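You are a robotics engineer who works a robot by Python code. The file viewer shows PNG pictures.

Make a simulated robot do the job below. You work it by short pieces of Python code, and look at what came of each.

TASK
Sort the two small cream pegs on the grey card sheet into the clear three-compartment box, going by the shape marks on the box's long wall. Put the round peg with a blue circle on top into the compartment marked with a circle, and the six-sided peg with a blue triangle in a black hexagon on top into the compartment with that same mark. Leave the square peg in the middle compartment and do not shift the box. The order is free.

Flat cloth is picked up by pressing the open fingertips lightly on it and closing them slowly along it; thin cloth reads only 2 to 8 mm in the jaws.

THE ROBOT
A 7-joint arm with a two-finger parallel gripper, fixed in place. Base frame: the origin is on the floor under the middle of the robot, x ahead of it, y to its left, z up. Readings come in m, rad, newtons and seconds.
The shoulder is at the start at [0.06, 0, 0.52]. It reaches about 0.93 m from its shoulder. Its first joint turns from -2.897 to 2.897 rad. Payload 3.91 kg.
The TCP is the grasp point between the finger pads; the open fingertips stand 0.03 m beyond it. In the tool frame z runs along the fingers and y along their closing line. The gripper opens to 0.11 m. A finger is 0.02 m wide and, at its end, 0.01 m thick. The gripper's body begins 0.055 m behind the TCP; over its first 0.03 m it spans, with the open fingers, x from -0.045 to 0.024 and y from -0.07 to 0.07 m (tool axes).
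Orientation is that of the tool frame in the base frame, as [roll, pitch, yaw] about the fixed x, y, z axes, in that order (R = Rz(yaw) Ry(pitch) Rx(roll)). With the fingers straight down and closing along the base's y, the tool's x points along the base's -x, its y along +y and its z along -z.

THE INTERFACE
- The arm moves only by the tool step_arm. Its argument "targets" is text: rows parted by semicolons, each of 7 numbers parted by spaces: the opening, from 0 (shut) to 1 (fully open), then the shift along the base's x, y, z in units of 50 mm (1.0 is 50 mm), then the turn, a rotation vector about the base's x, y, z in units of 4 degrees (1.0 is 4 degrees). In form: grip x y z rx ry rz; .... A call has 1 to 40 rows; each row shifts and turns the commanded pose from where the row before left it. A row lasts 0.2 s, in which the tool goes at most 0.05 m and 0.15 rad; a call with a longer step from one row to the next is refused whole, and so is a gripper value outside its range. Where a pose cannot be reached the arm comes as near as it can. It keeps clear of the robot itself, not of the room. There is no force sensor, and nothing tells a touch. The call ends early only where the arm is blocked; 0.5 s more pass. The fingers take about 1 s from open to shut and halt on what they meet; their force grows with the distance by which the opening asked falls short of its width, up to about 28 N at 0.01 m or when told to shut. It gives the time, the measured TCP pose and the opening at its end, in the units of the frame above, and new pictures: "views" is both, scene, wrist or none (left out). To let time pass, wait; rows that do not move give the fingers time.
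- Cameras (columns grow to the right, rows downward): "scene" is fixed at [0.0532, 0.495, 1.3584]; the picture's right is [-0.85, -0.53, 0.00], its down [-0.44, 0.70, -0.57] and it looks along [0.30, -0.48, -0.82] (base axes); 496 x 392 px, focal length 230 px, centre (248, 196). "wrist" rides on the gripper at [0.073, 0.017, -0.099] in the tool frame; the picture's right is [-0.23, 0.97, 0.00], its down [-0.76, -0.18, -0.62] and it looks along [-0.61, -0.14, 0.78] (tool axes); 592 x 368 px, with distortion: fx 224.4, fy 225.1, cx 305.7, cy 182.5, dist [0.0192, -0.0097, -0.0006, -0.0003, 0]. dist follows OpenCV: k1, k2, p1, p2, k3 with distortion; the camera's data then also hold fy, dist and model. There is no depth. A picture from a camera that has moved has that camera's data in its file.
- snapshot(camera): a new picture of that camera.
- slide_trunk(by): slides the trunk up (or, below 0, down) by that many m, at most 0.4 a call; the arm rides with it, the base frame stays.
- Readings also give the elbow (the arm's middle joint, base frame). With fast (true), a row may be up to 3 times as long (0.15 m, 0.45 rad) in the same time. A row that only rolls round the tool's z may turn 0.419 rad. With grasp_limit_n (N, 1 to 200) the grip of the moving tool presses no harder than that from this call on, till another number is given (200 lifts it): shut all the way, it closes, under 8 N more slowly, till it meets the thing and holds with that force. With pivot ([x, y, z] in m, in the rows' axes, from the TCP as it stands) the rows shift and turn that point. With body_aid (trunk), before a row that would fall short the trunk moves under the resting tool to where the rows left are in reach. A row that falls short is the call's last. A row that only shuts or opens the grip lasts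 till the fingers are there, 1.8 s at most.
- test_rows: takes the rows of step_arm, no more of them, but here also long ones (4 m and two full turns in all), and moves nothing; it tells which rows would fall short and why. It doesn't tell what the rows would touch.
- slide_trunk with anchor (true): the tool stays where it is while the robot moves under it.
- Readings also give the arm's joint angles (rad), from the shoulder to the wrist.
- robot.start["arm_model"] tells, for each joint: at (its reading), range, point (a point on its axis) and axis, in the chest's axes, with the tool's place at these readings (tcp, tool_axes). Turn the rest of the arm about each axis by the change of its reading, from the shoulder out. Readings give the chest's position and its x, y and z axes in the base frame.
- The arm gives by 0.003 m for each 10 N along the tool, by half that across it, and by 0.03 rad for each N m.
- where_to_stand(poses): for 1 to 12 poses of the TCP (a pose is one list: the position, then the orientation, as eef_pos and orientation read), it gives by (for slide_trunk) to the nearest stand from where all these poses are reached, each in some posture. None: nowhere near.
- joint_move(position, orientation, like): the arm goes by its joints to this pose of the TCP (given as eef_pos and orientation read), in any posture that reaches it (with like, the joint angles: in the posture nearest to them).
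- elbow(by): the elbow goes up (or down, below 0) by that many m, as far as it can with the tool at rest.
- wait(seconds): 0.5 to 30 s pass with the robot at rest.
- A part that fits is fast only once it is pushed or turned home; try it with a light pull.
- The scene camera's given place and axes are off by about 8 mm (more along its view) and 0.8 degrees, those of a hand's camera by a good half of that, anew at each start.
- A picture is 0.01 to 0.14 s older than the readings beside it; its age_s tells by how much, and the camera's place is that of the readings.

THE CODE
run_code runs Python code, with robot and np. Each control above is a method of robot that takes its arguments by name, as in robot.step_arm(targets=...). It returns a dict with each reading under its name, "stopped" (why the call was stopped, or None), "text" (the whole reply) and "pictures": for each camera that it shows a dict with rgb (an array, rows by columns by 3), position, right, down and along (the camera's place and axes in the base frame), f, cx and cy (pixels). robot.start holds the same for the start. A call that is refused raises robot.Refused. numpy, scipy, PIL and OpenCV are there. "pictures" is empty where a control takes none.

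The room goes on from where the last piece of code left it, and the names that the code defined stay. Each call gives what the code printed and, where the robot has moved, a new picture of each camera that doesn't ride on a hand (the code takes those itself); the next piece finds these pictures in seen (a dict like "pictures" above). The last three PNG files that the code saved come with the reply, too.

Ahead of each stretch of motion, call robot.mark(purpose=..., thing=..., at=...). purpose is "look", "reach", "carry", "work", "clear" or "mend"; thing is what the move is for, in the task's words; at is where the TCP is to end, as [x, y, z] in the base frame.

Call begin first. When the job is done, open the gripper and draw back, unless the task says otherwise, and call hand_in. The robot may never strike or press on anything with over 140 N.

Request:
begin()

```text
The code runs in /workdir/runs/start0.
time_s: 0.0
eef_pos: [0.3368, -0.0167, 0.8313]
orientation: [-3.141, 0.0, -3.14]
grip_width: 0.1099
joint angles: [0.106, -0.206, 0.035, 1.466, 0.007, 1.883, -0.072]
elbow: [0.0195, 0.0061, 0.8947]
trunk travel left (down, up): [-0.075, 0.115]
chest position: [0.0005, 0.0, 0.5202]
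chest axes: [[1.0, 0.0, -0.0004], [0.0, 1.0, -0.0011], [0.0004, 0.0011, 1.0]]
at 0 s; pictures: scene
```

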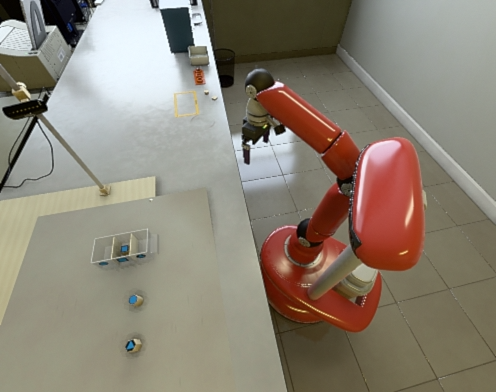

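```python
from PIL import Image
import cv2
print({k:v for k,v in robot.start.items() if k not in('pictures','text')})
for c in ['scene','wrist']:
    r=robot.snapshot(camera=c)
    p=r['pictures'][c]
    print({k:v for k,v in p.items() if k!='rgb'})
    globals()['p_'+c]=p
Image.fromarray(p_scene['rgb']).crop((70,200,190,380)).resize((840,1260),Image.BICUBIC).save('a.png')
Image.fromarray(p_wrist['rgb']).resize((1184,736),Image.BICUBIC).save('b.png')
Image.fromarray(p_scene['rgb']).resize((1488,1176),Image.BICUBIC).save('c.png')
```

```text
{'stopped': None, 'time_s': 0.0, 'eef_pos': [0.3368, -0.0167, 0.8313], 'orientation': [-3.141, 0.0, -3.14], 'grip_width': 0.1099, 'joint angles': [0.106, -0.206, 0.035, 1.466, 0.007, 1.883, -0.072], 'elbow': [0.0195, 0.0061, 0.8947], 'trunk travel left (down, up)': [-0.075, 0.115], 'chest position': [0.0005, 0.0, 0.5202], 'chest axes': [[1.0, 0.0, -0.0004], [0.0, 1.0, -0.0011], [0.0004, 0.0011, 1.0]], 'arm_model': {'at': [0.10716, -0.20665, 0.03473, 1.46538, 0.0075, 1.88269, -0.07086], 'range': [[-2.86234, 2.86234], [-1.46608, 2.05949], [-2.56563, 2.56563], [0.03491, 2.56563], [-2.86234, 2.86234], [-2.00713, 2.00713], [-3.00197, 3.00197]], 'point': [[0.0599, -0.0004, -0.1673], [0.0598, -0.0006, 0.0002], [0.0368, 0.0018, 0.1102], [0.0204, 0.0046, 0.3745], [0.1137, -0.0018, 0.4446], [0.3368, -0.0177, 0.5168], [0.3368, -0.0177, 0.4468]], 'axis': [[0.0004, 0.0011, -1.0], [0.1069, 0.9943, 0.0011], [-0.2043, 0.0209, 0.9787], [0.073, 0.9973, -0.006], [0.9492, -0.0677, 0.3072], [0.0708, 0.9975, 0.0011], [0.0005, 0.001, -1.0]], 'slides': [False, False, False, False, False, False, False], 'tcp': [0.3369, -0.0175, 0.3118], 'tool_axes': [[-1.0, 0.0, -0.0005], [0.0, 1.0, 0.001], [0.0005, 0.001, -1.0]]}}
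{'position': array([0.0532, 0.495 , 1.3584]), 'right': array([-0.8467, -0.532 ,  0.    ]), 'down': array([-0.4375,  0.6962, -0.5692]), 'along': array([ 0.3028, -0.4819, -0.8222]), 'f': 229.6, 'cx': 248.0, 'cy': 196.0, 'age_s': 0.037}
{'position': array([2.638e-01, 9.000e-04, 9.306e-01]), 'right': array([ 0.2269,  0.974 , -0.0017]), 'down': array([ 0.7626, -0.1766,  0.6223]), 'along': array([ 0.6058, -0.1424, -0.7827]), 'f': 224.4, 'cx': 305.7, 'cy': 182.5, 'fy': 225.1, 'dist': array([ 0.0192, -0.0097, -0.0006, -0.0003,  0.    ]), 'model': 'radial', 'age_s': 0.029}
at 0 s; pictures: a.png, b.png, c.png
```

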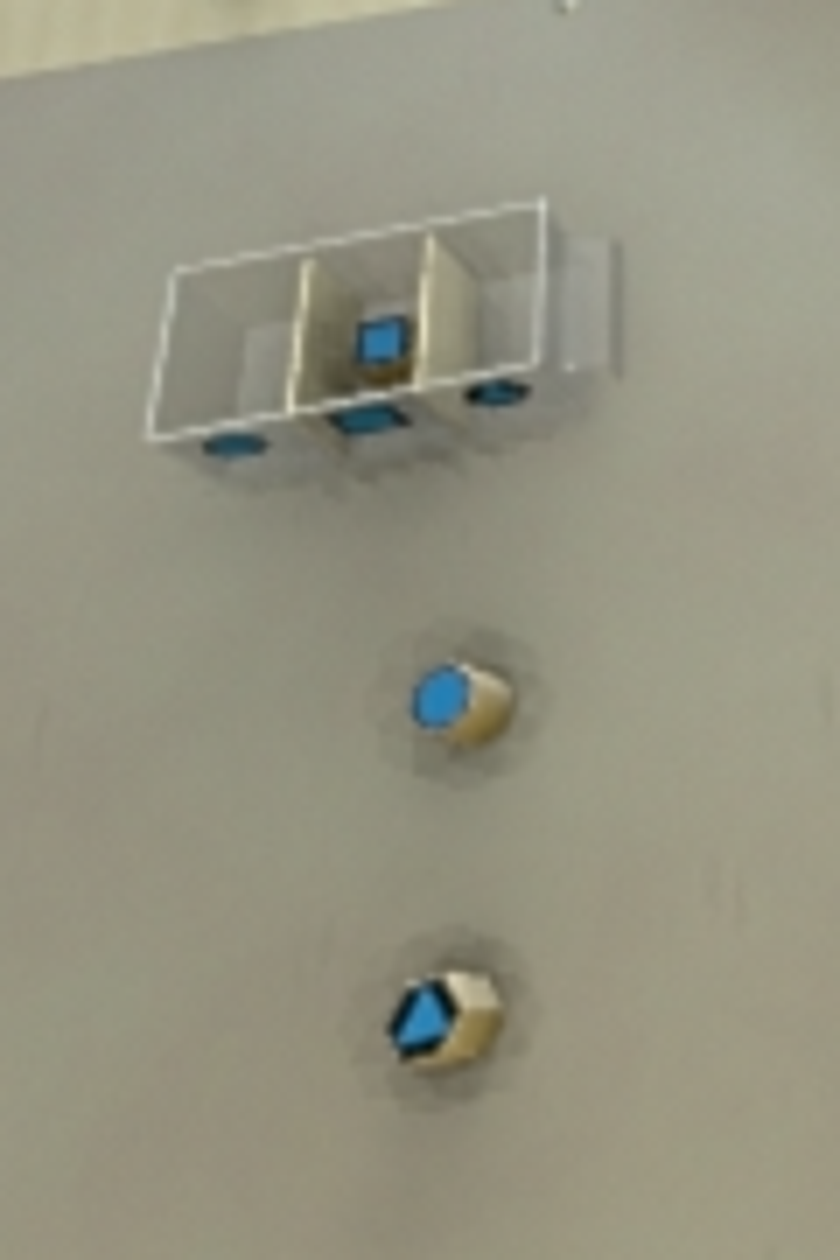

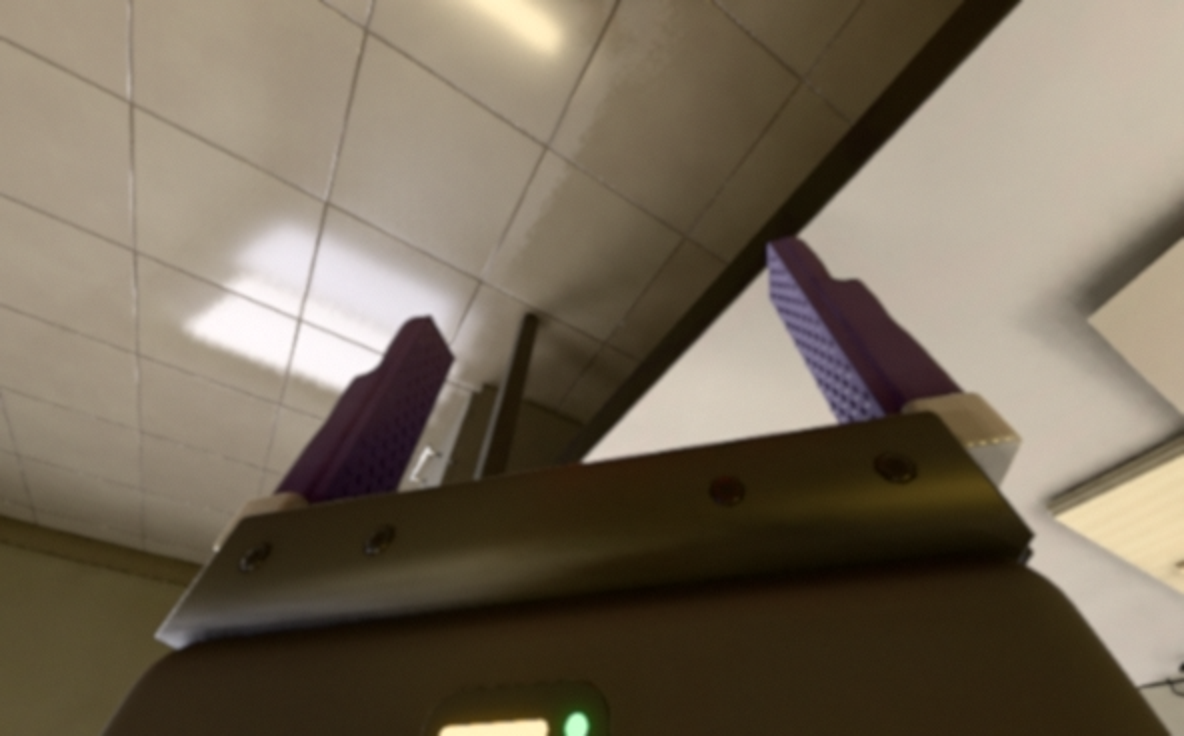

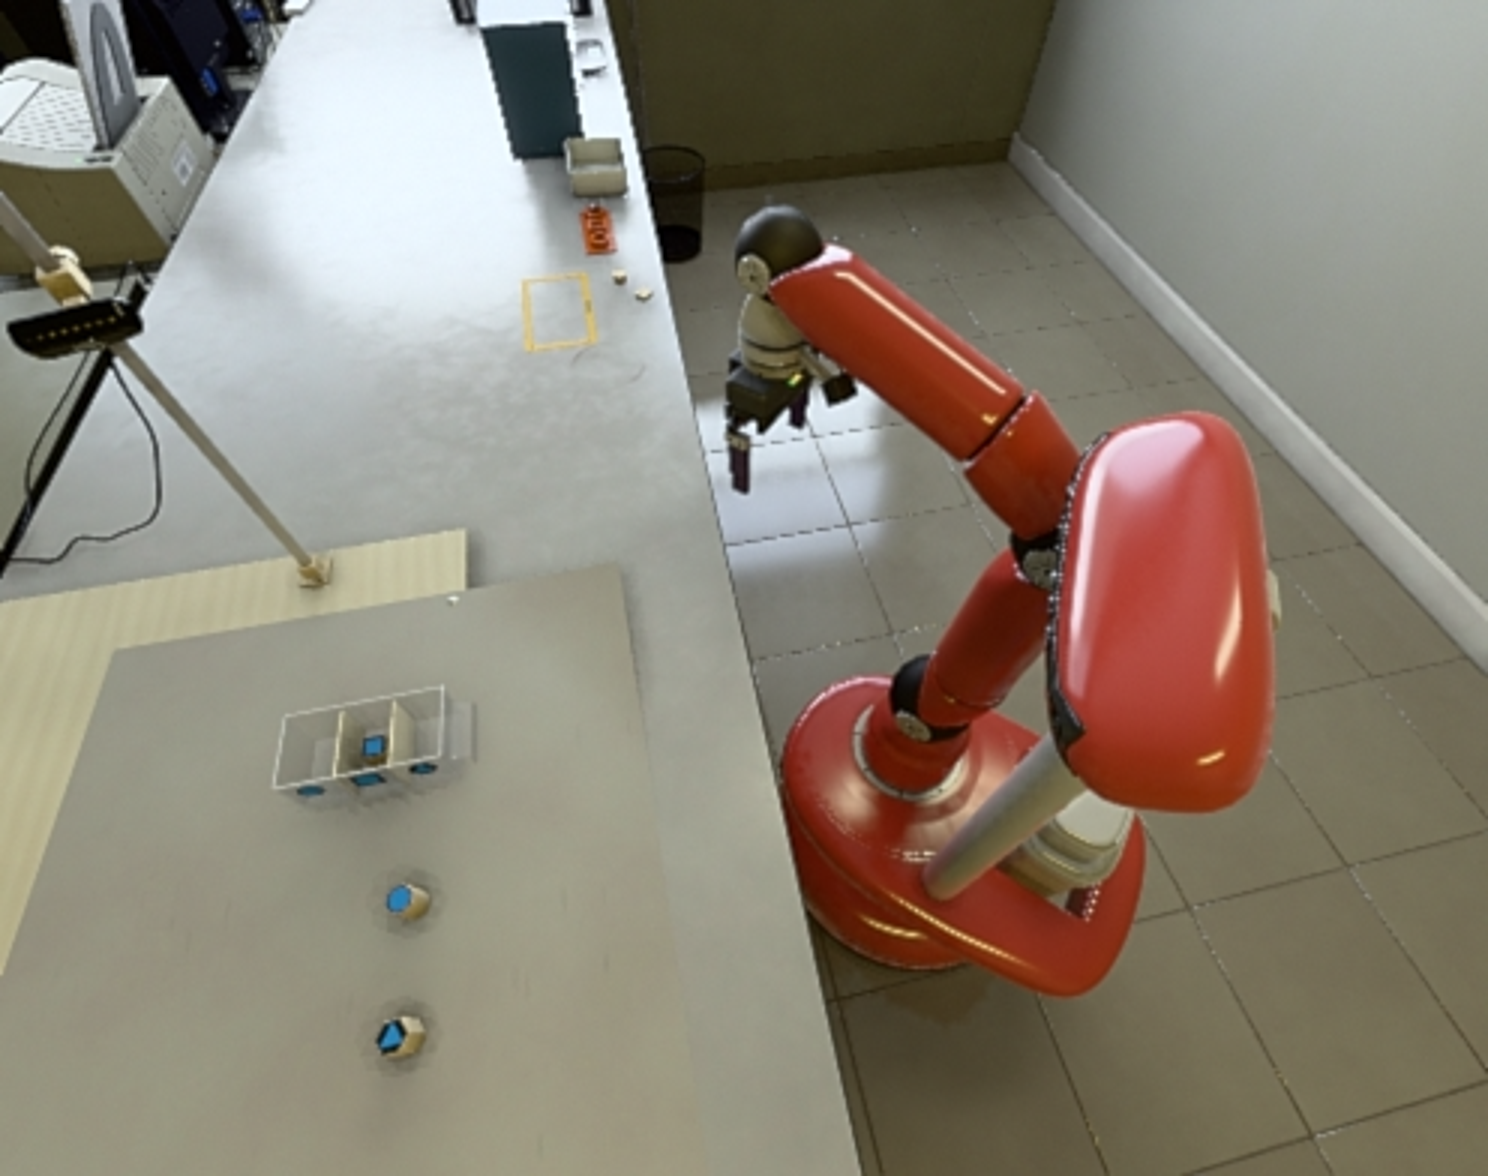

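```python
def ray(p,u,v):
    if 'dist' in p:
        K=np.array([[p['f'],0,p['cx']],[0,p['fy'],p['cy']],[0,0,1]])
        x,y=cv2.undistortPoints(np.array([[[u,v]]],float),K,np.array(p['dist']))[0,0]
    else:
        x,y=(u-p['cx'])/p['f'],(v-p['cy'])/p['f']
    d=np.array(p['along'])+x*np.array(p['right'])+y*np.array(p['down'])
    return np.array(p['position']),d/np.linalg.norm(d)
def onz(p,u,v,z):
    o,d=ray(p,u,v); return o+d*(z-o[2])/d[2]
def tri(*rs):
    A=np.zeros((3,3));b=np.zeros(3)
    for o,d in rs:
        M=np.eye(3)-np.outer(d,d);A+=M;b+=M@o
    X=np.linalg.solve(A,b)
    return X,[np.linalg.norm(np.cross(X-o,d)) for o,d in rs]
def proj(p,X):
    v=np.array(X)-p['position']; z=v@p['along']; x=v@p['right']/z;y=v@p['down']/z
    if 'dist' in p:
        k1,k2,p1,p2,k3=p['dist'];r2=x*x+y*y;s=1+k1*r2+k2*r2*r2
        x,y=x*s+2*p1*x*y+p2*(r2+2*x*x),y*s+p1*(r2+2*y*y)+2*p2*x*y
    return np.array([p['cx']+p['f']*x,p['cy']+p.get('fy',p['f'])*y])
def crop(p,box,s,name):
    im=Image.fromarray(p['rgb']).crop(box); im.resize((im.width*s,im.height*s),Image.BICUBIC).save(name)
np.set_printoptions(precision=4,suppress=True)
print(tri(ray(p_scene,206.5,188),ray(p_wrist,544,159)))
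print(tri(ray(p_scene,155,176.5),ray(p_wrist,526,256)))
crop(p_wrist,(472,80,592,368),4,'a.png')
crop(p_scene,(80,150,230,230),8,'b.png')
```

```text
(array([0.414 , 0.1843, 0.7556]), [np.float64(0.005998922520893296), np.float64(0.005998922520893302)])
(array([0.597 , 0.2356, 0.7467]), [np.float64(0.0031562623077905465), np.float64(0.003156262307790603)])
at 0 s; pictures: a.png, b.png
```

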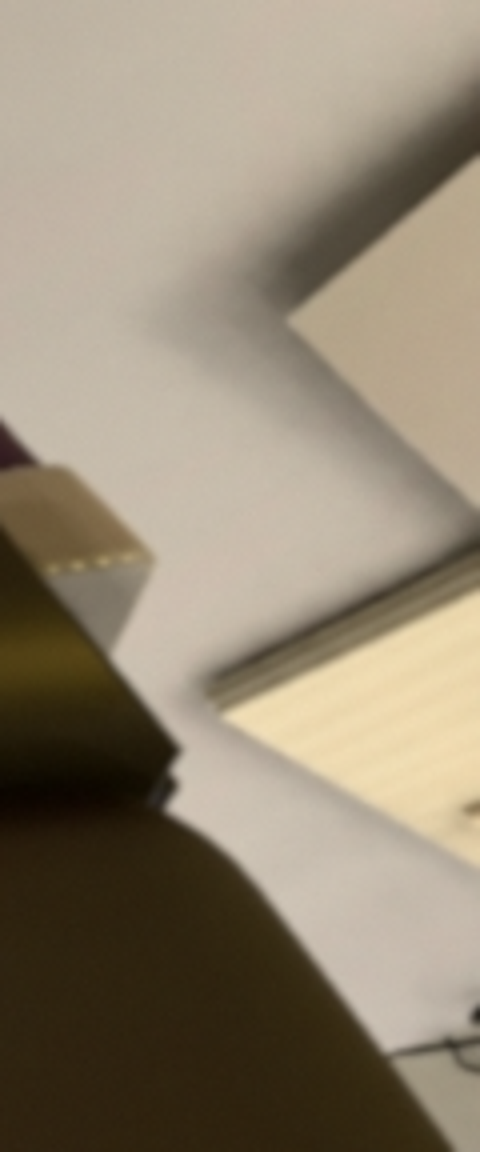

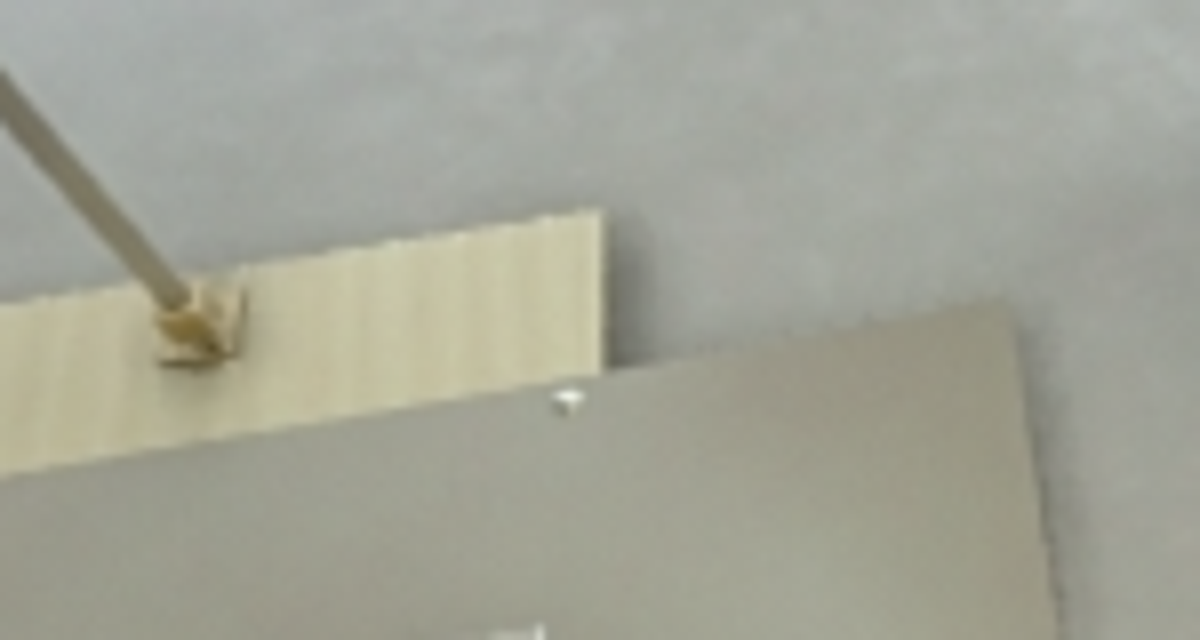

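```python
def sc(x,y): return (70+x/7-0.5,200+y/7-0.5)
for n,(x,y) in dict(round_top=(441,696),hex_top=(422,1020),sq_top=(382,340)).items():
    for z in (0.78,0.79): print(n,onz(p_scene,*sc(x,y),z))
for n,(x,y) in dict(round_bot=(482,712),hex_bot=(468,1022)).items():
    print(n,onz(p_scene,*sc(x,y),0.755))
for n,(x,y) in dict(A=(175,271),B=(544,203),C=(538,365),D=(151,438)).items():
    for z in (0.80,0.82): print(n,onz(p_scene,*sc(x,y),z))
print(onz(p_scene,*sc(612,238),0.755),onz(p_scene,*sc(612,372),0.755))
for uv in [(206.5,188),(38,217),(0,325),(222,330),(232,390),(155,176.5),(104,193),(243,190),(286,390)]:
    print(uv,onz(p_scene,*uv,0.755))
```

```text
round_top [0.3391 0.5475 0.78  ]
round_top [0.3342 0.5466 0.79  ]
hex_top [0.2737 0.6136 0.78  ]
hex_top [0.2699 0.6116 0.79  ]
sq_top [0.4549 0.4726 0.78  ]
sq_top [0.4479 0.473  0.79  ]
round_bot [0.3355 0.5458 0.755 ]
hex_bot [0.2705 0.6114 0.755 ]
A [0.5282 0.4961 0.8   ]
A [0.5112 0.496  0.82  ]
B [0.4321 0.4023 0.8   ]
B [0.4185 0.4056 0.82  ]
C [0.3856 0.4498 0.8   ]
C [0.3737 0.4514 0.82  ]
D [0.4811 0.5415 0.8   ]
D [0.4658 0.5398 0.82  ]
[0.4272 0.3914 0.755 ] [0.3859 0.4329 0.755 ]
(206.5, 188) [0.4075 0.1867 0.755 ]
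(38, 217) [0.7691 0.5422 0.755 ]
(0, 325) [0.5665 0.7507 0.755 ]
(222, 330) [0.1281 0.487  0.755 ]
(232, 390) [0.0496 0.5614 0.755 ]
(155, 176.5) [0.5857 0.2412 0.755 ]
(104, 193) [0.675  0.3785 0.755 ]
(243, 190) [0.3018 0.1299 0.755 ]
(286, 390) [-0.0426  0.5035  0.755 ]
at 0 s; pictures: none, as the robot has not moved
```

```python
from scipy.spatial.transform import Rotation as Rot
R0=np.diag([-1.,1,-1])
def Rt(yaw,tilt,side=0):
    # yaw: heading (deg) of tool -x ; tilt: fingers lean forward
    return Rot.from_euler('z',yaw,degrees=True).as_matrix()@Rot.from_euler('x',side,degrees=True).as_matrix()@Rot.from_euler('y',-tilt,degrees=True).as_matrix()@R0
def eul(R): return Rot.from_matrix(R).as_euler('xyz')
print(Rt(45,20)[:,2])
pts={'round':[0.335,0.546,0.80],'roundhi':[0.335,0.546,0.88],'hex':[0.27,0.612,0.80],'hexhi':[0.27,0.612,0.88],'circ':[0.48,0.50,0.80],'circhi':[0.48,0.5,0.88],'hexc':[0.418,0.44,0.88]}
for t in (0,10,15,20,25,30):
    out=[]
    for n,P in pts.items():
        r=robot.where_to_stand(poses=[list(P)+list(eul(Rt(45,t)))])
        out.append((n,r.get('by')))
    print(t,out)
print(r['text'])
```

```text
[ 0.2418  0.2418 -0.9397]
0 [('round', None), ('roundhi', None), ('hex', None), ('hexhi', None), ('circ', None), ('circhi', None), ('hexc', None)]
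10 [('round', None), ('roundhi', None), ('hex', None), ('hexhi', None), ('circ', None), ('circhi', None), ('hexc', None)]
15 [('round', 0.1), ('roundhi', None), ('hex', None), ('hexhi', None), ('circ', None), ('circhi', None), ('hexc', None)]
20 [('round', 0.1), ('roundhi', None), ('hex', None), ('hexhi', None), ('circ', None), ('circhi', None), ('hexc', 0.1)]
25 [('round', 0.1), ('roundhi', None), ('hex', 0.1), ('hexhi', None), ('circ', 0.1), ('circhi', None), ('hexc', 0.1)]
30 [('round', 0.1), ('roundhi', 0.1), ('hex', 0.1), ('hexhi', None), ('circ', 0.1), ('circhi', None), ('hexc', 0.1)]
by: 0.1
at 0 s; pictures: scene
```

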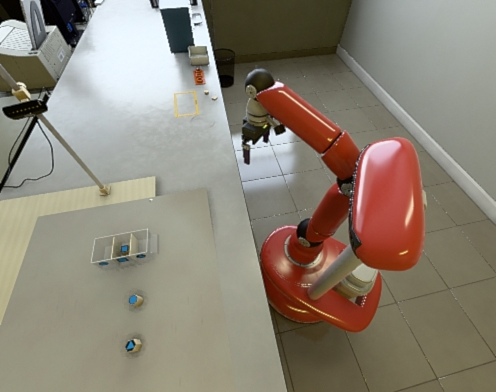

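```python
from scipy.optimize import least_squares
am=robot.start['arm_model']
q0=np.array(am['at']);PT=np.array(am['point']);AX=np.array(am['axis']);AX/=np.linalg.norm(AX,axis=1)[:,None]
rng=np.array(am['range'])
def fk(q,h):
    R=np.eye(3);t=np.zeros(3);P=[]
    for i in range(7):
        P.append(R@PT[i]+t)
        Ri=Rot.from_rotvec(AX[i]*(q[i]-q0[i])).as_matrix()
        t=R@(PT[i]-Ri@PT[i])+t;R=R@Ri
    off=np.array([0.0005,0,h])
    return R@np.array(am['tcp'])+t+off,R@np.array(am['tool_axes']).T,np.array(P)+off
def ik(P,R,h,qi):
    def f(q):
        p,Rr,_=fk(q,h)
        return np.r_[(p-P)*100,Rot.from_matrix(Rr@R.T).as_rotvec()*20,0.05*q[2]]
    s=least_squares(f,qi,bounds=(rng[:,0],rng[:,1]))
    return s.x,np.linalg.norm(s.fun[:3])/100,np.linalg.norm(s.fun[3:6])/20
qi=np.array([-0.9,0.5,0,0.7,0,1.6,0])
for t in (20,25,30,35,40):
    print('tilt',t)
    for n,P in pts.items():
        q,e,er=ik(np.array(P),Rt(45,t),0.633,qi)
        print('  ',n,q.round(2),round(e,4),round(er,3),'elbow',fk(q,0.633)[2][3].round(3))
```

```text
tilt 20
   round [-1.15  0.46  0.    1.1  -0.13  1.25  0.38] 0.0 0.0 elbow [0.143 0.182 0.952]
   roundhi [-1.15  0.55  0.    0.72 -0.12  1.55  0.34] 0.0 0.0 elbow [0.154 0.206 0.933]
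   hex [-1.29  0.61  0.    0.85 -0.17  1.37  0.52] 0.0 0.0 elbow [0.127 0.236 0.918]
   hexhi [-1.28  0.83  0.13  0.21 -0.29  1.78  0.46] 0.004 0.02 elbow [0.142 0.289 0.86 ]
   circ [-0.88  0.6  -0.    0.87 -0.03  1.32  0.1 ] 0.0 0.0 elbow [0.215 0.188 0.92 ]
   circhi [-0.87  0.82  0.11  0.21 -0.13  1.75  0.1 ] 0.0032 0.016 elbow [0.251 0.232 0.86 ]
   hexc [-0.9   0.35 -0.    1.03 -0.04  1.41  0.12] 0.0 0.0 elbow [0.163 0.129 0.971]
tilt 25
   round [-1.16  0.41  0.    1.2  -0.17  1.13  0.41] 0.0 0.0 elbow [0.134 0.167 0.962]
   roundhi [-1.16  0.47  0.    0.88 -0.16  1.39  0.37] 0.0 0.0 elbow [0.142 0.184 0.951]
   hex [-1.31  0.55  0.    0.98 -0.22  1.24  0.56] 0.0 0.0 elbow [0.119 0.219 0.933]
   hexhi [-1.31  0.68  0.    0.5  -0.21  1.57  0.48] 0.0 0.0 elbow [0.129 0.256 0.9  ]
   circ [-0.89  0.53 -0.    1.01 -0.05  1.17  0.11] 0.0 0.0 elbow [0.201 0.172 0.937]
   circhi [-0.89  0.65 -0.    0.56 -0.04  1.5   0.09] 0.0 0.0 elbow [0.223 0.199 0.908]
   hexc [-0.91  0.29 -0.    1.14 -0.05  1.28  0.13] 0.0 0.0 elbow [0.149 0.113 0.981]
tilt 30
   round [-1.17  0.36  0.    1.3  -0.22  1.    0.46] 0.0 0.0 elbow [0.126 0.154 0.97 ]
   roundhi [-1.17  0.4   0.    1.01 -0.2   1.25  0.4 ] 0.0 0.0 elbow [0.131 0.166 0.963]
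   hex [-1.32  0.5   0.    1.09 -0.29  1.11  0.61] 0.0 0.0 elbow [0.112 0.204 0.945]
   hexhi [-1.32  0.57  0.    0.72 -0.26  1.39  0.52] 0.0 0.0 elbow [0.118 0.227 0.927]
   circ [-0.89  0.47 -0.    1.12 -0.06  1.02  0.12] 0.0 0.0 elbow [0.189 0.158 0.949]
   circhi [-0.89  0.54 -0.    0.77 -0.05  1.3   0.1 ] 0.0 0.0 elbow [0.203 0.175 0.934]
   hexc [-0.91  0.24 -0.    1.24 -0.07  1.14  0.14] 0.0 0.0 elbow [0.137 0.098 0.988]
tilt 35
   round [-1.18  0.32  0.    1.39 -0.29  0.88  0.51] 0.0 0.0 elbow [0.119 0.142 0.977]
   roundhi [-1.18  0.34  0.    1.12 -0.25  1.12  0.44] 0.0 0.0 elbow [0.122 0.149 0.973]
   hex [-1.34  0.45  0.    1.19 -0.37  1.    0.67] 0.0 0.0 elbow [0.106 0.191 0.954]
   hexhi [-1.34  0.5   0.    0.88 -0.32  1.24  0.57] 0.0 0.0 elbow [0.11  0.206 0.944]
   circ [-0.89  0.42 -0.    1.23 -0.08  0.88  0.14] 0.0 0.0 elbow [0.179 0.146 0.959]
   circhi [-0.89  0.47 -0.    0.93 -0.07  1.14  0.12] 0.0 0.0 elbow [0.187 0.157 0.95 ]
   hexc [-0.92  0.19 -0.    1.34 -0.09  1.01  0.15] 0.0 0.0 elbow [0.126 0.084 0.994]
tilt 40
   round [-1.19  0.29  0.    1.47 -0.37  0.77  0.59] 0.0 0.0 elbow [0.113 0.131 0.982]
   roundhi [-1.19  0.3   0.    1.22 -0.31  0.99  0.49] 0.0 0.0 elbow [0.114 0.134 0.98 ]
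   hex [-1.35  0.41  0.    1.28 -0.46  0.89  0.75] 0.0 0.0 elbow [0.101 0.18  0.961]
   hexhi [-1.35  0.44  0.    1.   -0.39  1.11  0.63] 0.0 0.0 elbow [0.103 0.189 0.956]
   circ [-0.9   0.38 -0.    1.33 -0.1   0.74  0.16] 0.0 0.0 elbow [0.17  0.136 0.967]
   circhi [-0.9   0.41 -0.    1.06 -0.09  0.98  0.13] 0.0 0.0 elbow [0.175 0.142 0.962]
   hexc [-0.92  0.14 -0.    1.43 -0.11  0.88  0.17] 0.0 0.0 elbow [0.116 0.072 0.998]
at 0 s; pictures: none, as the robot has not moved
```

```python
from scipy.spatial.transform import Slerp
state={}
def upd(r):
    state['P']=np.array(r['eef_pos']);state['R']=Rot.from_euler('xyz',r['orientation']).as_matrix();state['g']=r['grip_width'];state['r']=r
    print('t',r['time_s'],'pos',r['eef_pos'],'ori',r['orientation'],'grip',r['grip_width'],'stopped',r['stopped'],'q',r.get('joint angles'),'trunk',r.get('trunk travel left (down, up)'))
    return r
def rows_for(wps,g0,vmax=0.04,wmax=0.11,smooth=0.0,start=None):
    # wps: list of (P,R,grip); eased motion along the polyline (corners rounded by smooth, m)
    P0,R0_=start if start else (state['P'],state['R'])
    Ps=[P0]+[np.array(w[0],float) for w in wps];Rs=[R0_]+[w[1] for w in wps];G=[g0]+[w[2] for w in wps]
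    c=[0]
    for i in range(1,len(Ps)):
        c.append(c[-1]+max(np.linalg.norm(Ps[i]-Ps[i-1])/vmax,Rot.from_matrix(Rs[i]@Rs[i-1].T).magnitude()/wmax,1e-3))
    c=np.array(c);T=c[-1];n=int(np.ceil(T))+2
    w=np.ones(n);w[0]=w[-1]=0.35
    if n>3: w[1]=w[-2]=0.75
    s=np.r_[0,np.cumsum(w)]/w.sum()*T;s[-1]=T;s=np.clip(s,0,T)
    Pa=np.array(Ps)
    f=lambda t:np.array([np.interp(t,c,Pa[:,k]) for k in range(3)])
    sl=Slerp(c,Rot.from_matrix(np.array(Rs)))
    out=[];path=[]
    for t in s:
        h=min(smooth/vmax,t,T-t)
        path.append(np.mean([f(t+d) for d in np.linspace(-h,h,9)],axis=0))
    for i in range(1,len(s)):
        d=(path[i]-path[i-1])/0.05
        rv=np.degrees((sl(s[i])*sl(s[i-1]).inv()).as_rotvec())/4
        g=G[np.searchsorted(c,s[i]-1e-9)] 
        out.append(' '.join('%.4f'%x for x in [g,*d,*rv]))
    return '; '.join(out)
robot.mark(purpose='reach',thing='round peg',at=[0.335,0.546,0.80])
upd(robot.slide_trunk(by=0.11))
rw=rows_for([([0.325,0.39,0.905],Rt(45,22),0.6)],1.0)
print(robot.test_rows(targets=rw)['text'])
```

```text
t 1.9 pos [0.3387, -0.0155, 0.9426] ori [-3.141, 0.0, -3.14] grip 0.1099 stopped None q [0.106, -0.206, 0.035, 1.464, 0.007, 1.881, -0.07] trunk [-0.185, 0.005]
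every row is in reach
at 2 s; pictures: scene
```

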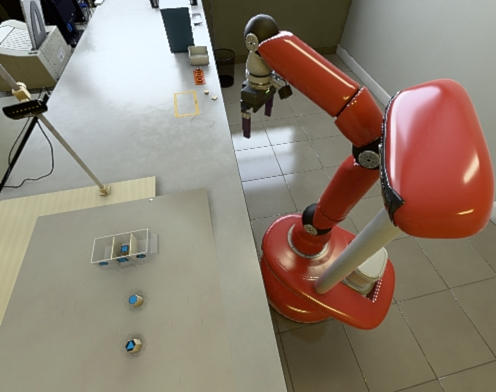

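```python
r=upd(robot.step_arm(targets=rw,views='both'))
w1=r['pictures']['wrist'];s1=r['pictures']['scene']
crop(w1,(0,0,592,368),2,'a.png')
```

```text
t 5.5 pos [0.3255, 0.388, 0.9029] ori [3.139, 0.386, -2.357] grip 0.066 stopped None q [-0.342, 0.063, 0.714, 1.363, -0.141, 1.354, 0.269] trunk [-0.185, 0.005]
at 6 s; pictures: scene, a.png
```

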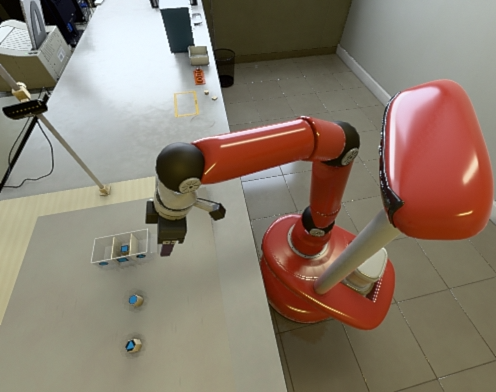

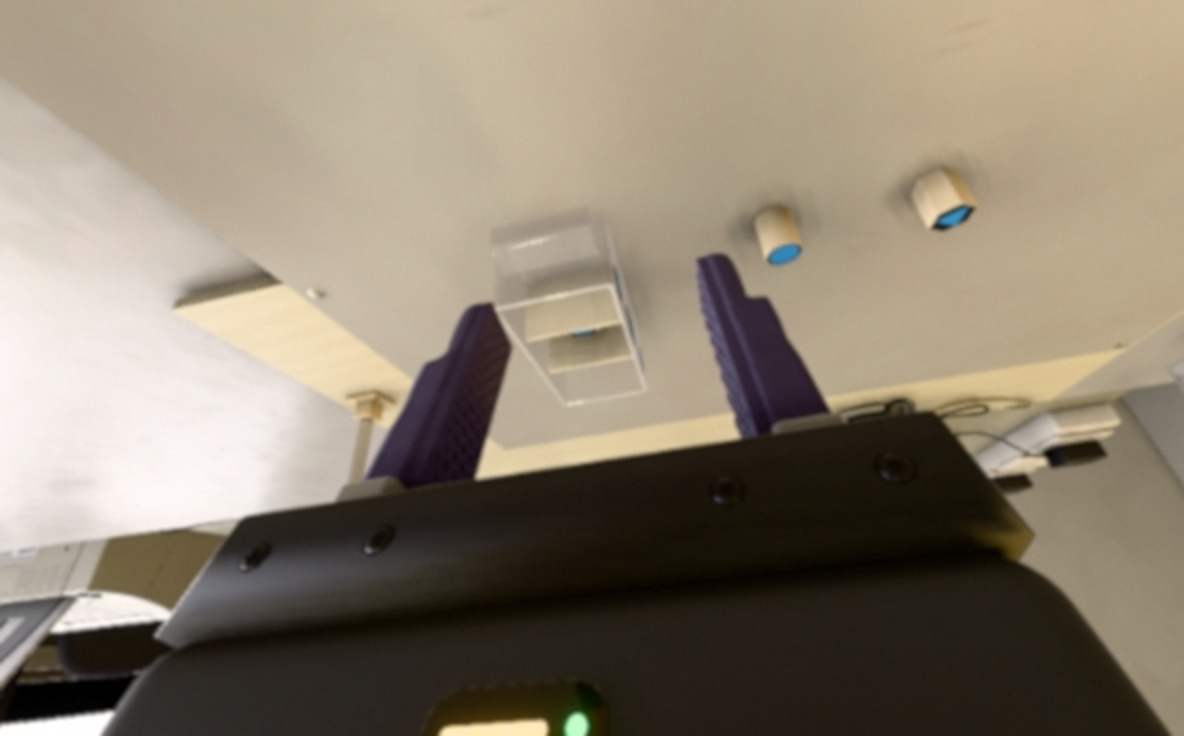

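```python
def avg(cam,n=6):
    ps=[robot.snapshot(camera=cam)['pictures'][cam] for _ in range(n)]
    p=dict(ps[-1]);p['rgb']=np.mean([q['rgb'] for q in ps],axis=0).round().astype(np.uint8);return p
w1=avg('wrist',4);s1=avg('scene',4)
print({k:v for k,v in w1.items() if k!='rgb'})
crop(w1,(230,90,340,215),9,'a.png')
crop(w1,(360,70,500,145),9,'b.png')
crop(s1,(85,220,165,280),14,'c.png')
```

```text
{'position': array([0.2386, 0.326 , 0.9669]), 'right': array([-0.5386,  0.838 ,  0.0869]), 'down': array([0.4605, 0.2064, 0.8633]), 'along': array([ 0.7055,  0.505 , -0.4972]), 'f': 224.4, 'cx': 305.7, 'cy': 182.5, 'fy': 225.1, 'dist': array([ 0.0192, -0.0097, -0.0006, -0.0003,  0.    ]), 'model': 'radial', 'age_s': 0.046}
at 6 s; pictures: a.png, b.png, c.png
```

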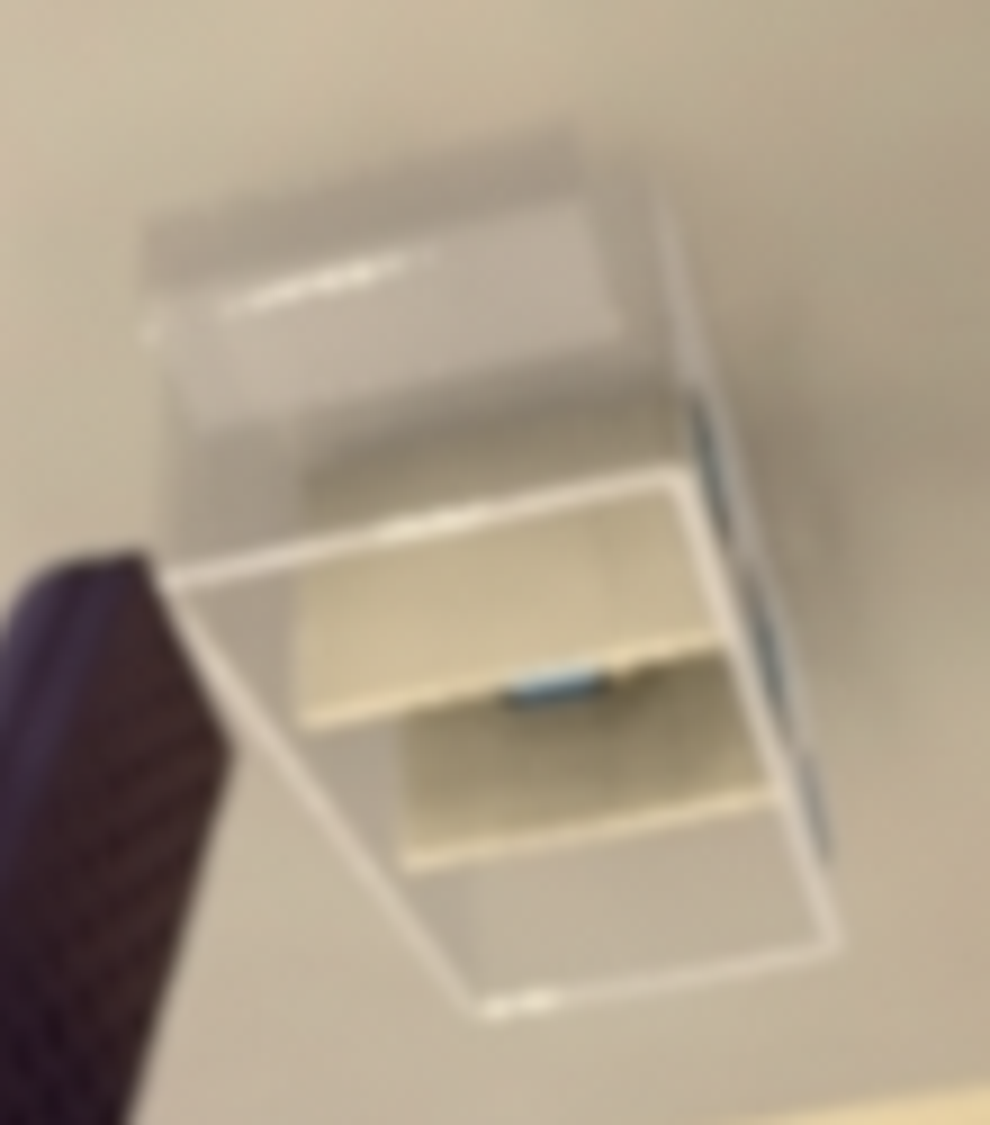

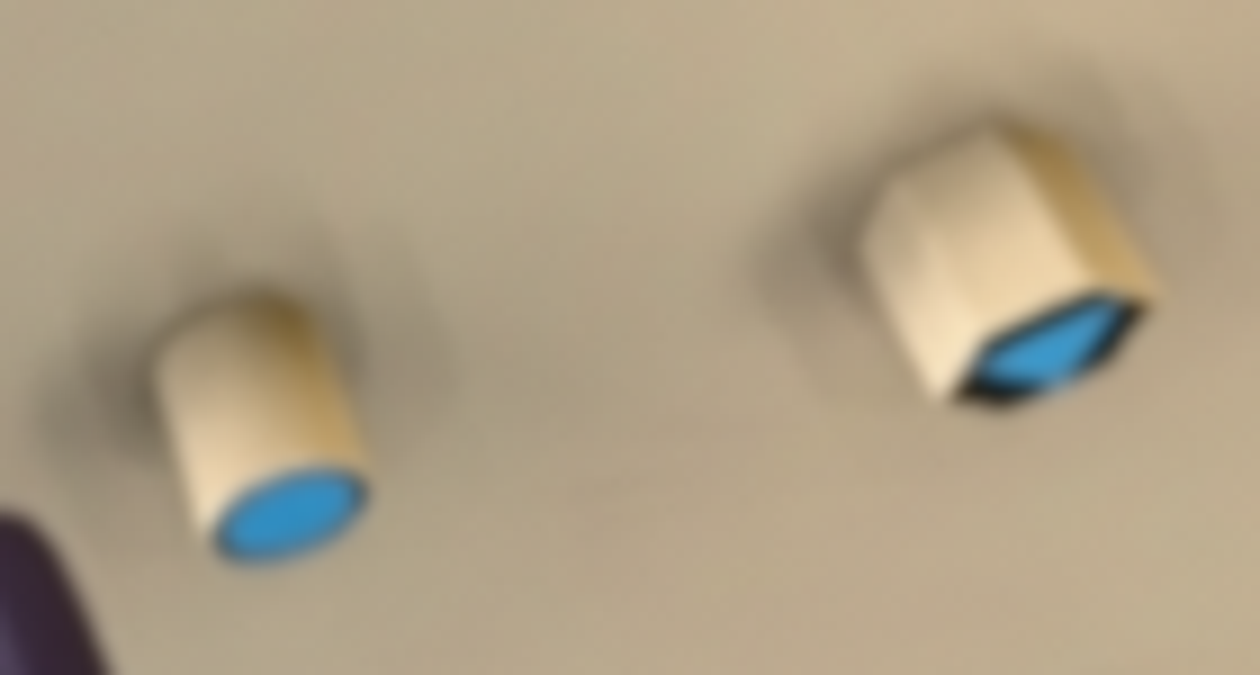

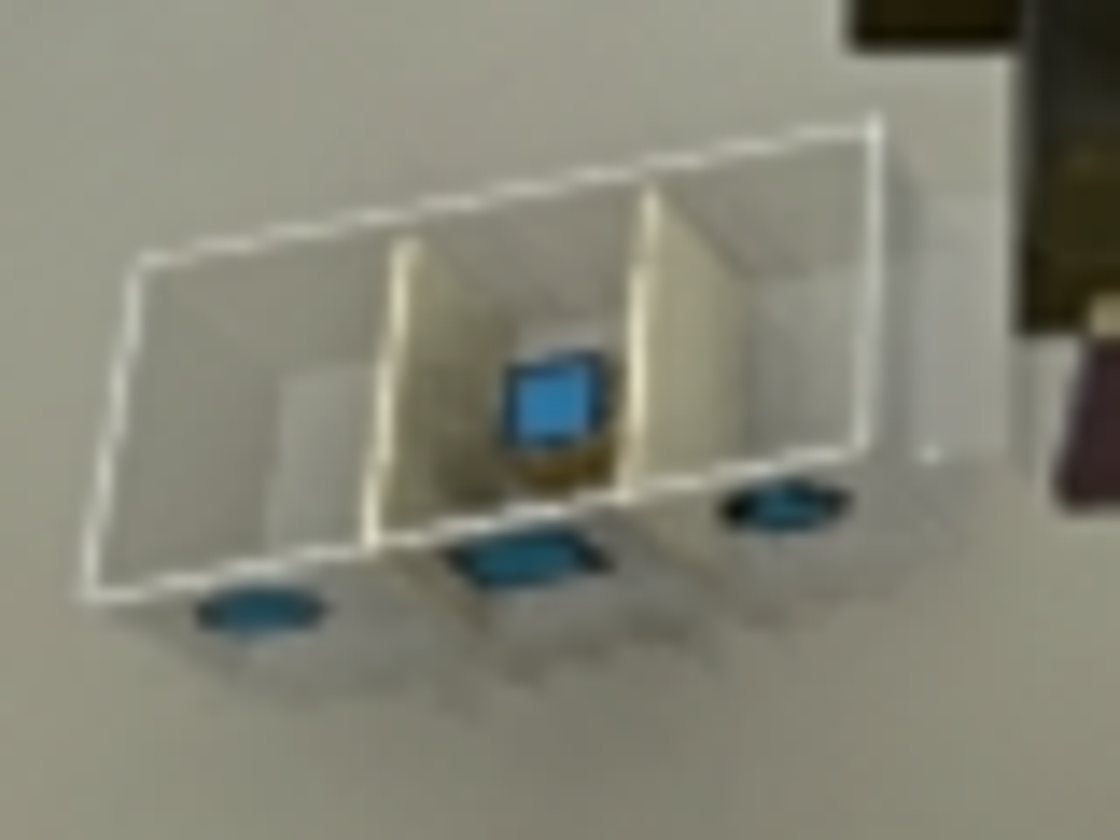

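```python
def px(x0,y0,s,x,y): return (x0+x/s-0.5,y0+y/s-0.5)
obs={}
def add(n,tag,p,uv): obs.setdefault(n,{})[tag]=(p,uv)
for n,xy in dict(B=(165,582),C=(675,476),D=(835,945),A=(478,1012),d1r=(305,724),d2r=(408,864)).items(): add(n,'w1',w1,px(230,90,9,*xy))
for n,xy in dict(round=(291,515),hex=(1050,350)).items(): add(n,'w1',w1,px(360,70,9,*xy))
for n,xy in dict(B=(875,127),C=(862,448),D=(92,596),A=(138,266),d1r=(650,188),d2r=(405,240)).items(): add(n,'s',s1,px(85,220,14,*xy))
add('round','s',s1,sc(441,696));add('hex','s',s1,sc(422,1020))
X={}
for n,o in obs.items():
    X[n],e=tri(*[ray(p,*uv) for p,uv in o.values()]);print(n,X[n],np.round(e,4))
for a,b in ['BC','AD','BA','CD']: d=X[b]-X[a];print(a,b,np.linalg.norm(d),np.degrees(np.arctan2(d[1],d[0])))
```

```text
B [0.4384 0.3983 0.8006] [0.0067 0.0067]
C [0.3949 0.4473 0.7966] [0.0059 0.0059]
D [0.4857 0.5389 0.8022] [0.0056 0.0056]
A [0.5326 0.4927 0.8027] [0.0068 0.0068]
d1r [0.4686 0.4302 0.7955] [0.0063 0.0063]
d2r [0.5    0.4624 0.7954] [0.0065 0.0065]
round [0.3466 0.5482 0.7716] [0.0029 0.0029]
hex [0.2778 0.6153 0.7733] [0.0014 0.0014]
B C 0.06563141191698717 131.58805025135806
A D 0.06584108540913297 135.39955267723437
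B A 0.13334574054007464 45.05754319092207
C D 0.12909323139806977 45.2571917189515
at 6 s; pictures: none, as the robot has not moved
```

```python
robot.mark(purpose='reach',thing='round peg',at=[0.345,0.548,0.785])
rw=rows_for([([0.322,0.526,0.852],Rt(45,22),0.5)],0.6)
r=upd(robot.step_arm(targets=rw))
w2=avg('wrist',4)
crop(w2,(0,0,592,368),2,'a.png')
for n in X: print(n,proj(w2,X[n]))
```

```text
t 7.1 pos [0.3195, 0.5263, 0.8523] ori [-3.141, 0.377, -2.357] grip 0.055 stopped None q [-0.731, 0.447, 0.723, 1.063, -0.499, 1.403, 0.576] trunk [-0.185, 0.005]
B [ 71.5145 156.9556]
C [153.9014 138.3656]
D [237.5811 210.5272]
A [188.6377 219.5472]
d1r [127.2184 179.5061]
d2r [164.4345 199.4267]
round [302.7079 118.9996]
hex [420.3258  92.522 ]
at 7 s; pictures: scene, a.png
```

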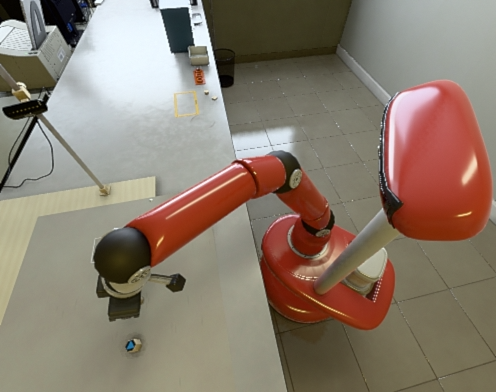

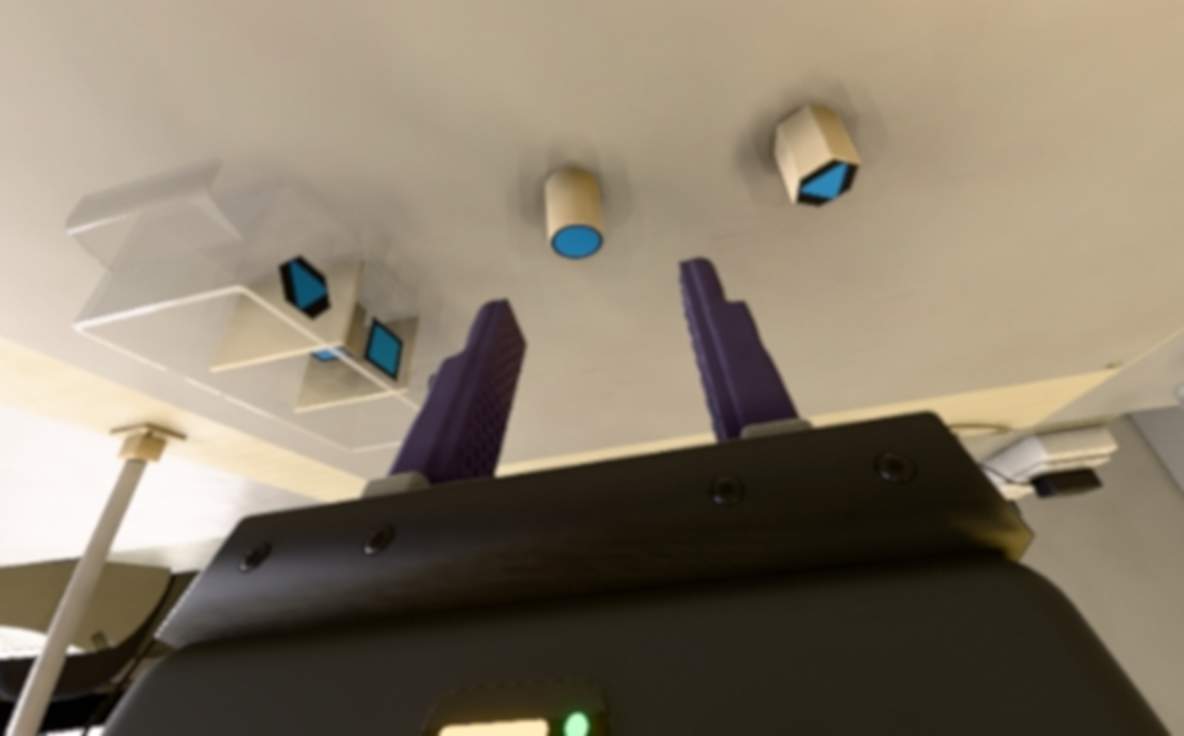

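```python
print(state['r']['elbow'])
crop(w2,(25,70,225,235),6,'a.png')
crop(w2,(260,40,440,150),7,'b.png')
crop(w2,(200,120,420,250),6,'c.png')
```

```text
[0.1825, 0.1446, 0.955]
at 7 s; pictures: a.png, b.png, c.png
```

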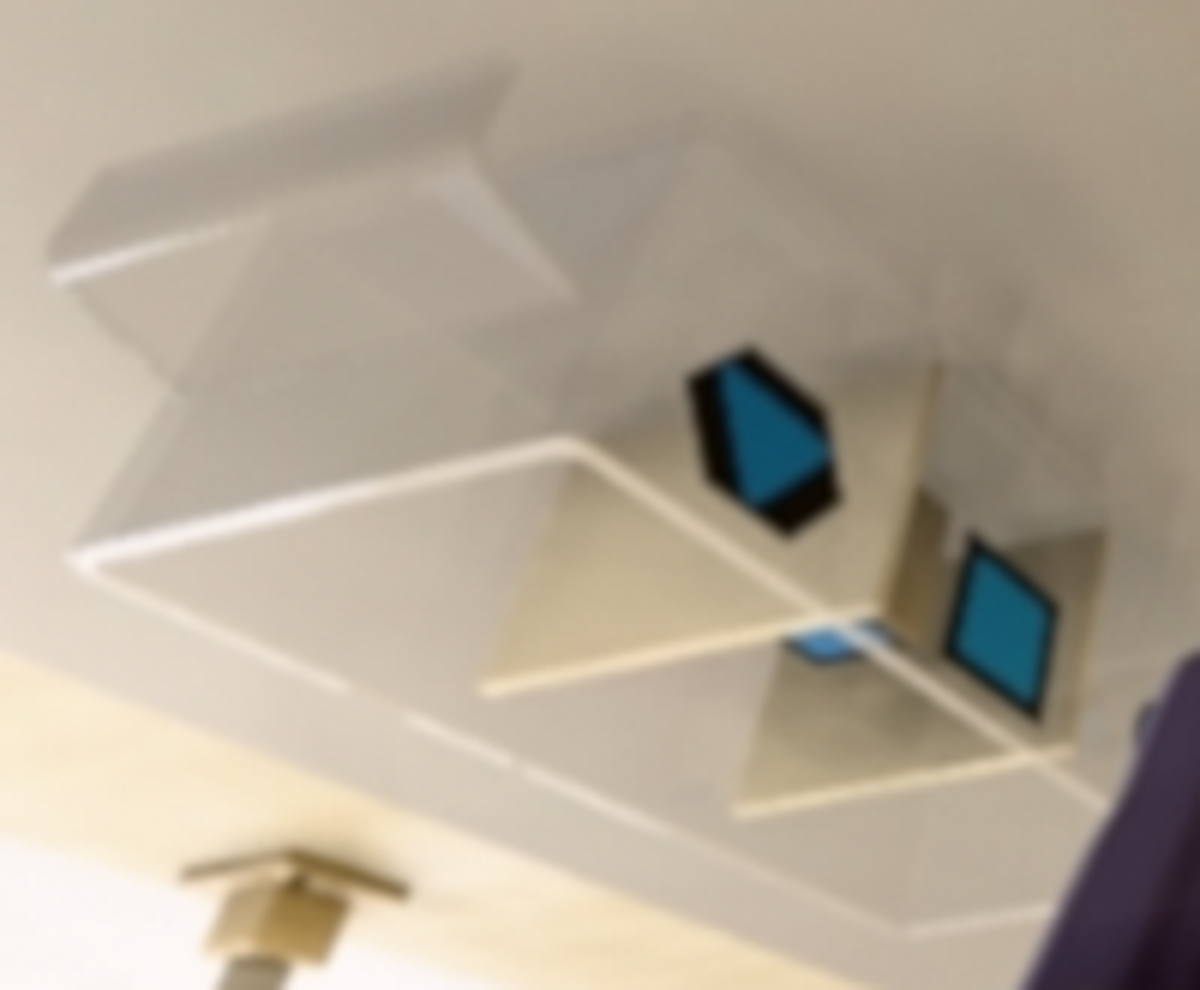

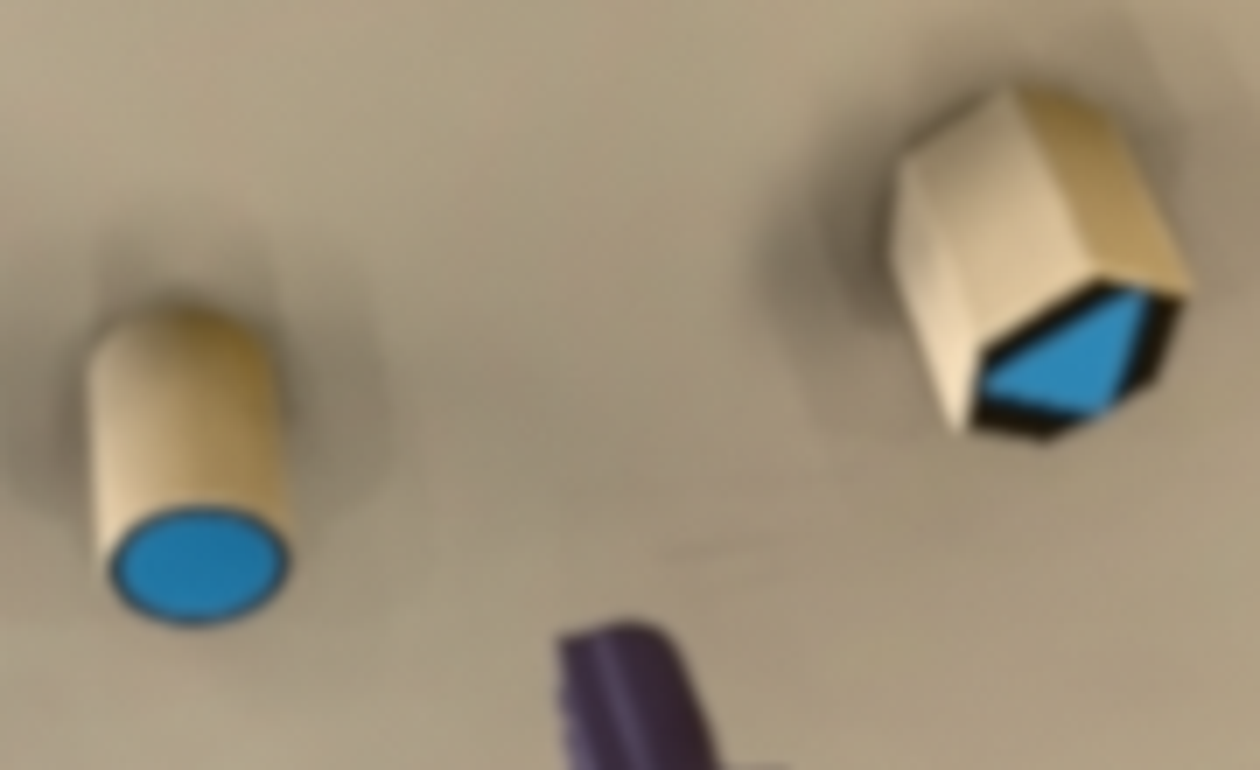

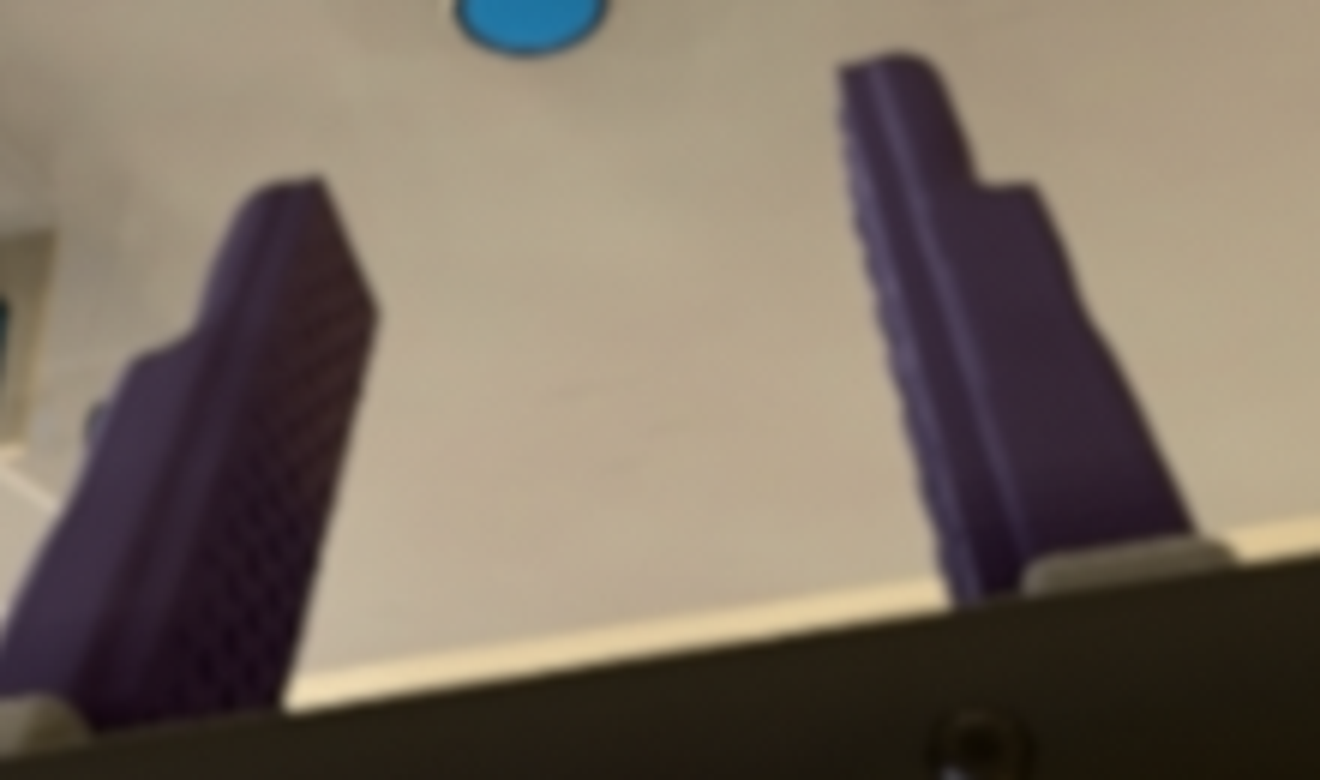

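```python
crop(p_wrist,(190,105,420,200),6,'a.png')
crop(w1,(190,105,420,200),6,'b.png')
def wtool(p,P,R): # nominal mount from camera data
    return R.T@(p['position']-P),R.T@np.array([p['right'],p['down'],p['along']]).T
print(wtool(w2,state['P'],state['R']))
for n,xy in dict(B=(80,562),C=(568,443),A=(905,935),d1r=(483,690),d2r=(738,812),d1l=(876,609),d2l=(1072,751)).items(): add(n,'w2',w2,px(25,70,6,*xy))
for n,xy in dict(round=(199,566),hex=(1072,357)).items(): add(n,'w2',w2,px(260,40,7,*xy))
for n,o in obs.items():
    rs=[ray(p,*uv) for t,(p,uv) in o.items() if t!='s']
    if len(rs)>1: print(n,*tri(*rs))
```

```text
(array([ 0.0738,  0.0171, -0.0984]), array([[-0.2282, -0.7598, -0.6086],
       [ 0.9736, -0.1777, -0.1433],
       [ 0.0007, -0.6253,  0.7803]]))
B [0.4262 0.3888 0.817 ] [np.float64(2.700050899781395e-05), np.float64(2.70005089978027e-05)]
C [0.3828 0.4328 0.8165] [np.float64(0.000334336695480836), np.float64(0.00033433669548082914)]
A [0.5188 0.4789 0.8163] [np.float64(0.00037569518704989266), np.float64(0.0003756951870500316)]
d1r [0.4559 0.4193 0.8104] [np.float64(0.0002455095624082993), np.float64(0.00024550956240826924)]
d2r [0.4862 0.4497 0.8101] [np.float64(2.6437881402950857e-05), np.float64(2.6437881403010288e-05)]
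round [0.3395 0.5289 0.7893] [np.float64(0.00027893650445301346), np.float64(0.0002789365044532268)]
hex [0.2755 0.5936 0.788 ] [np.float64(0.0006271557741033182), np.float64(0.000627155774103442)]
at 7 s; pictures: a.png, b.png
```

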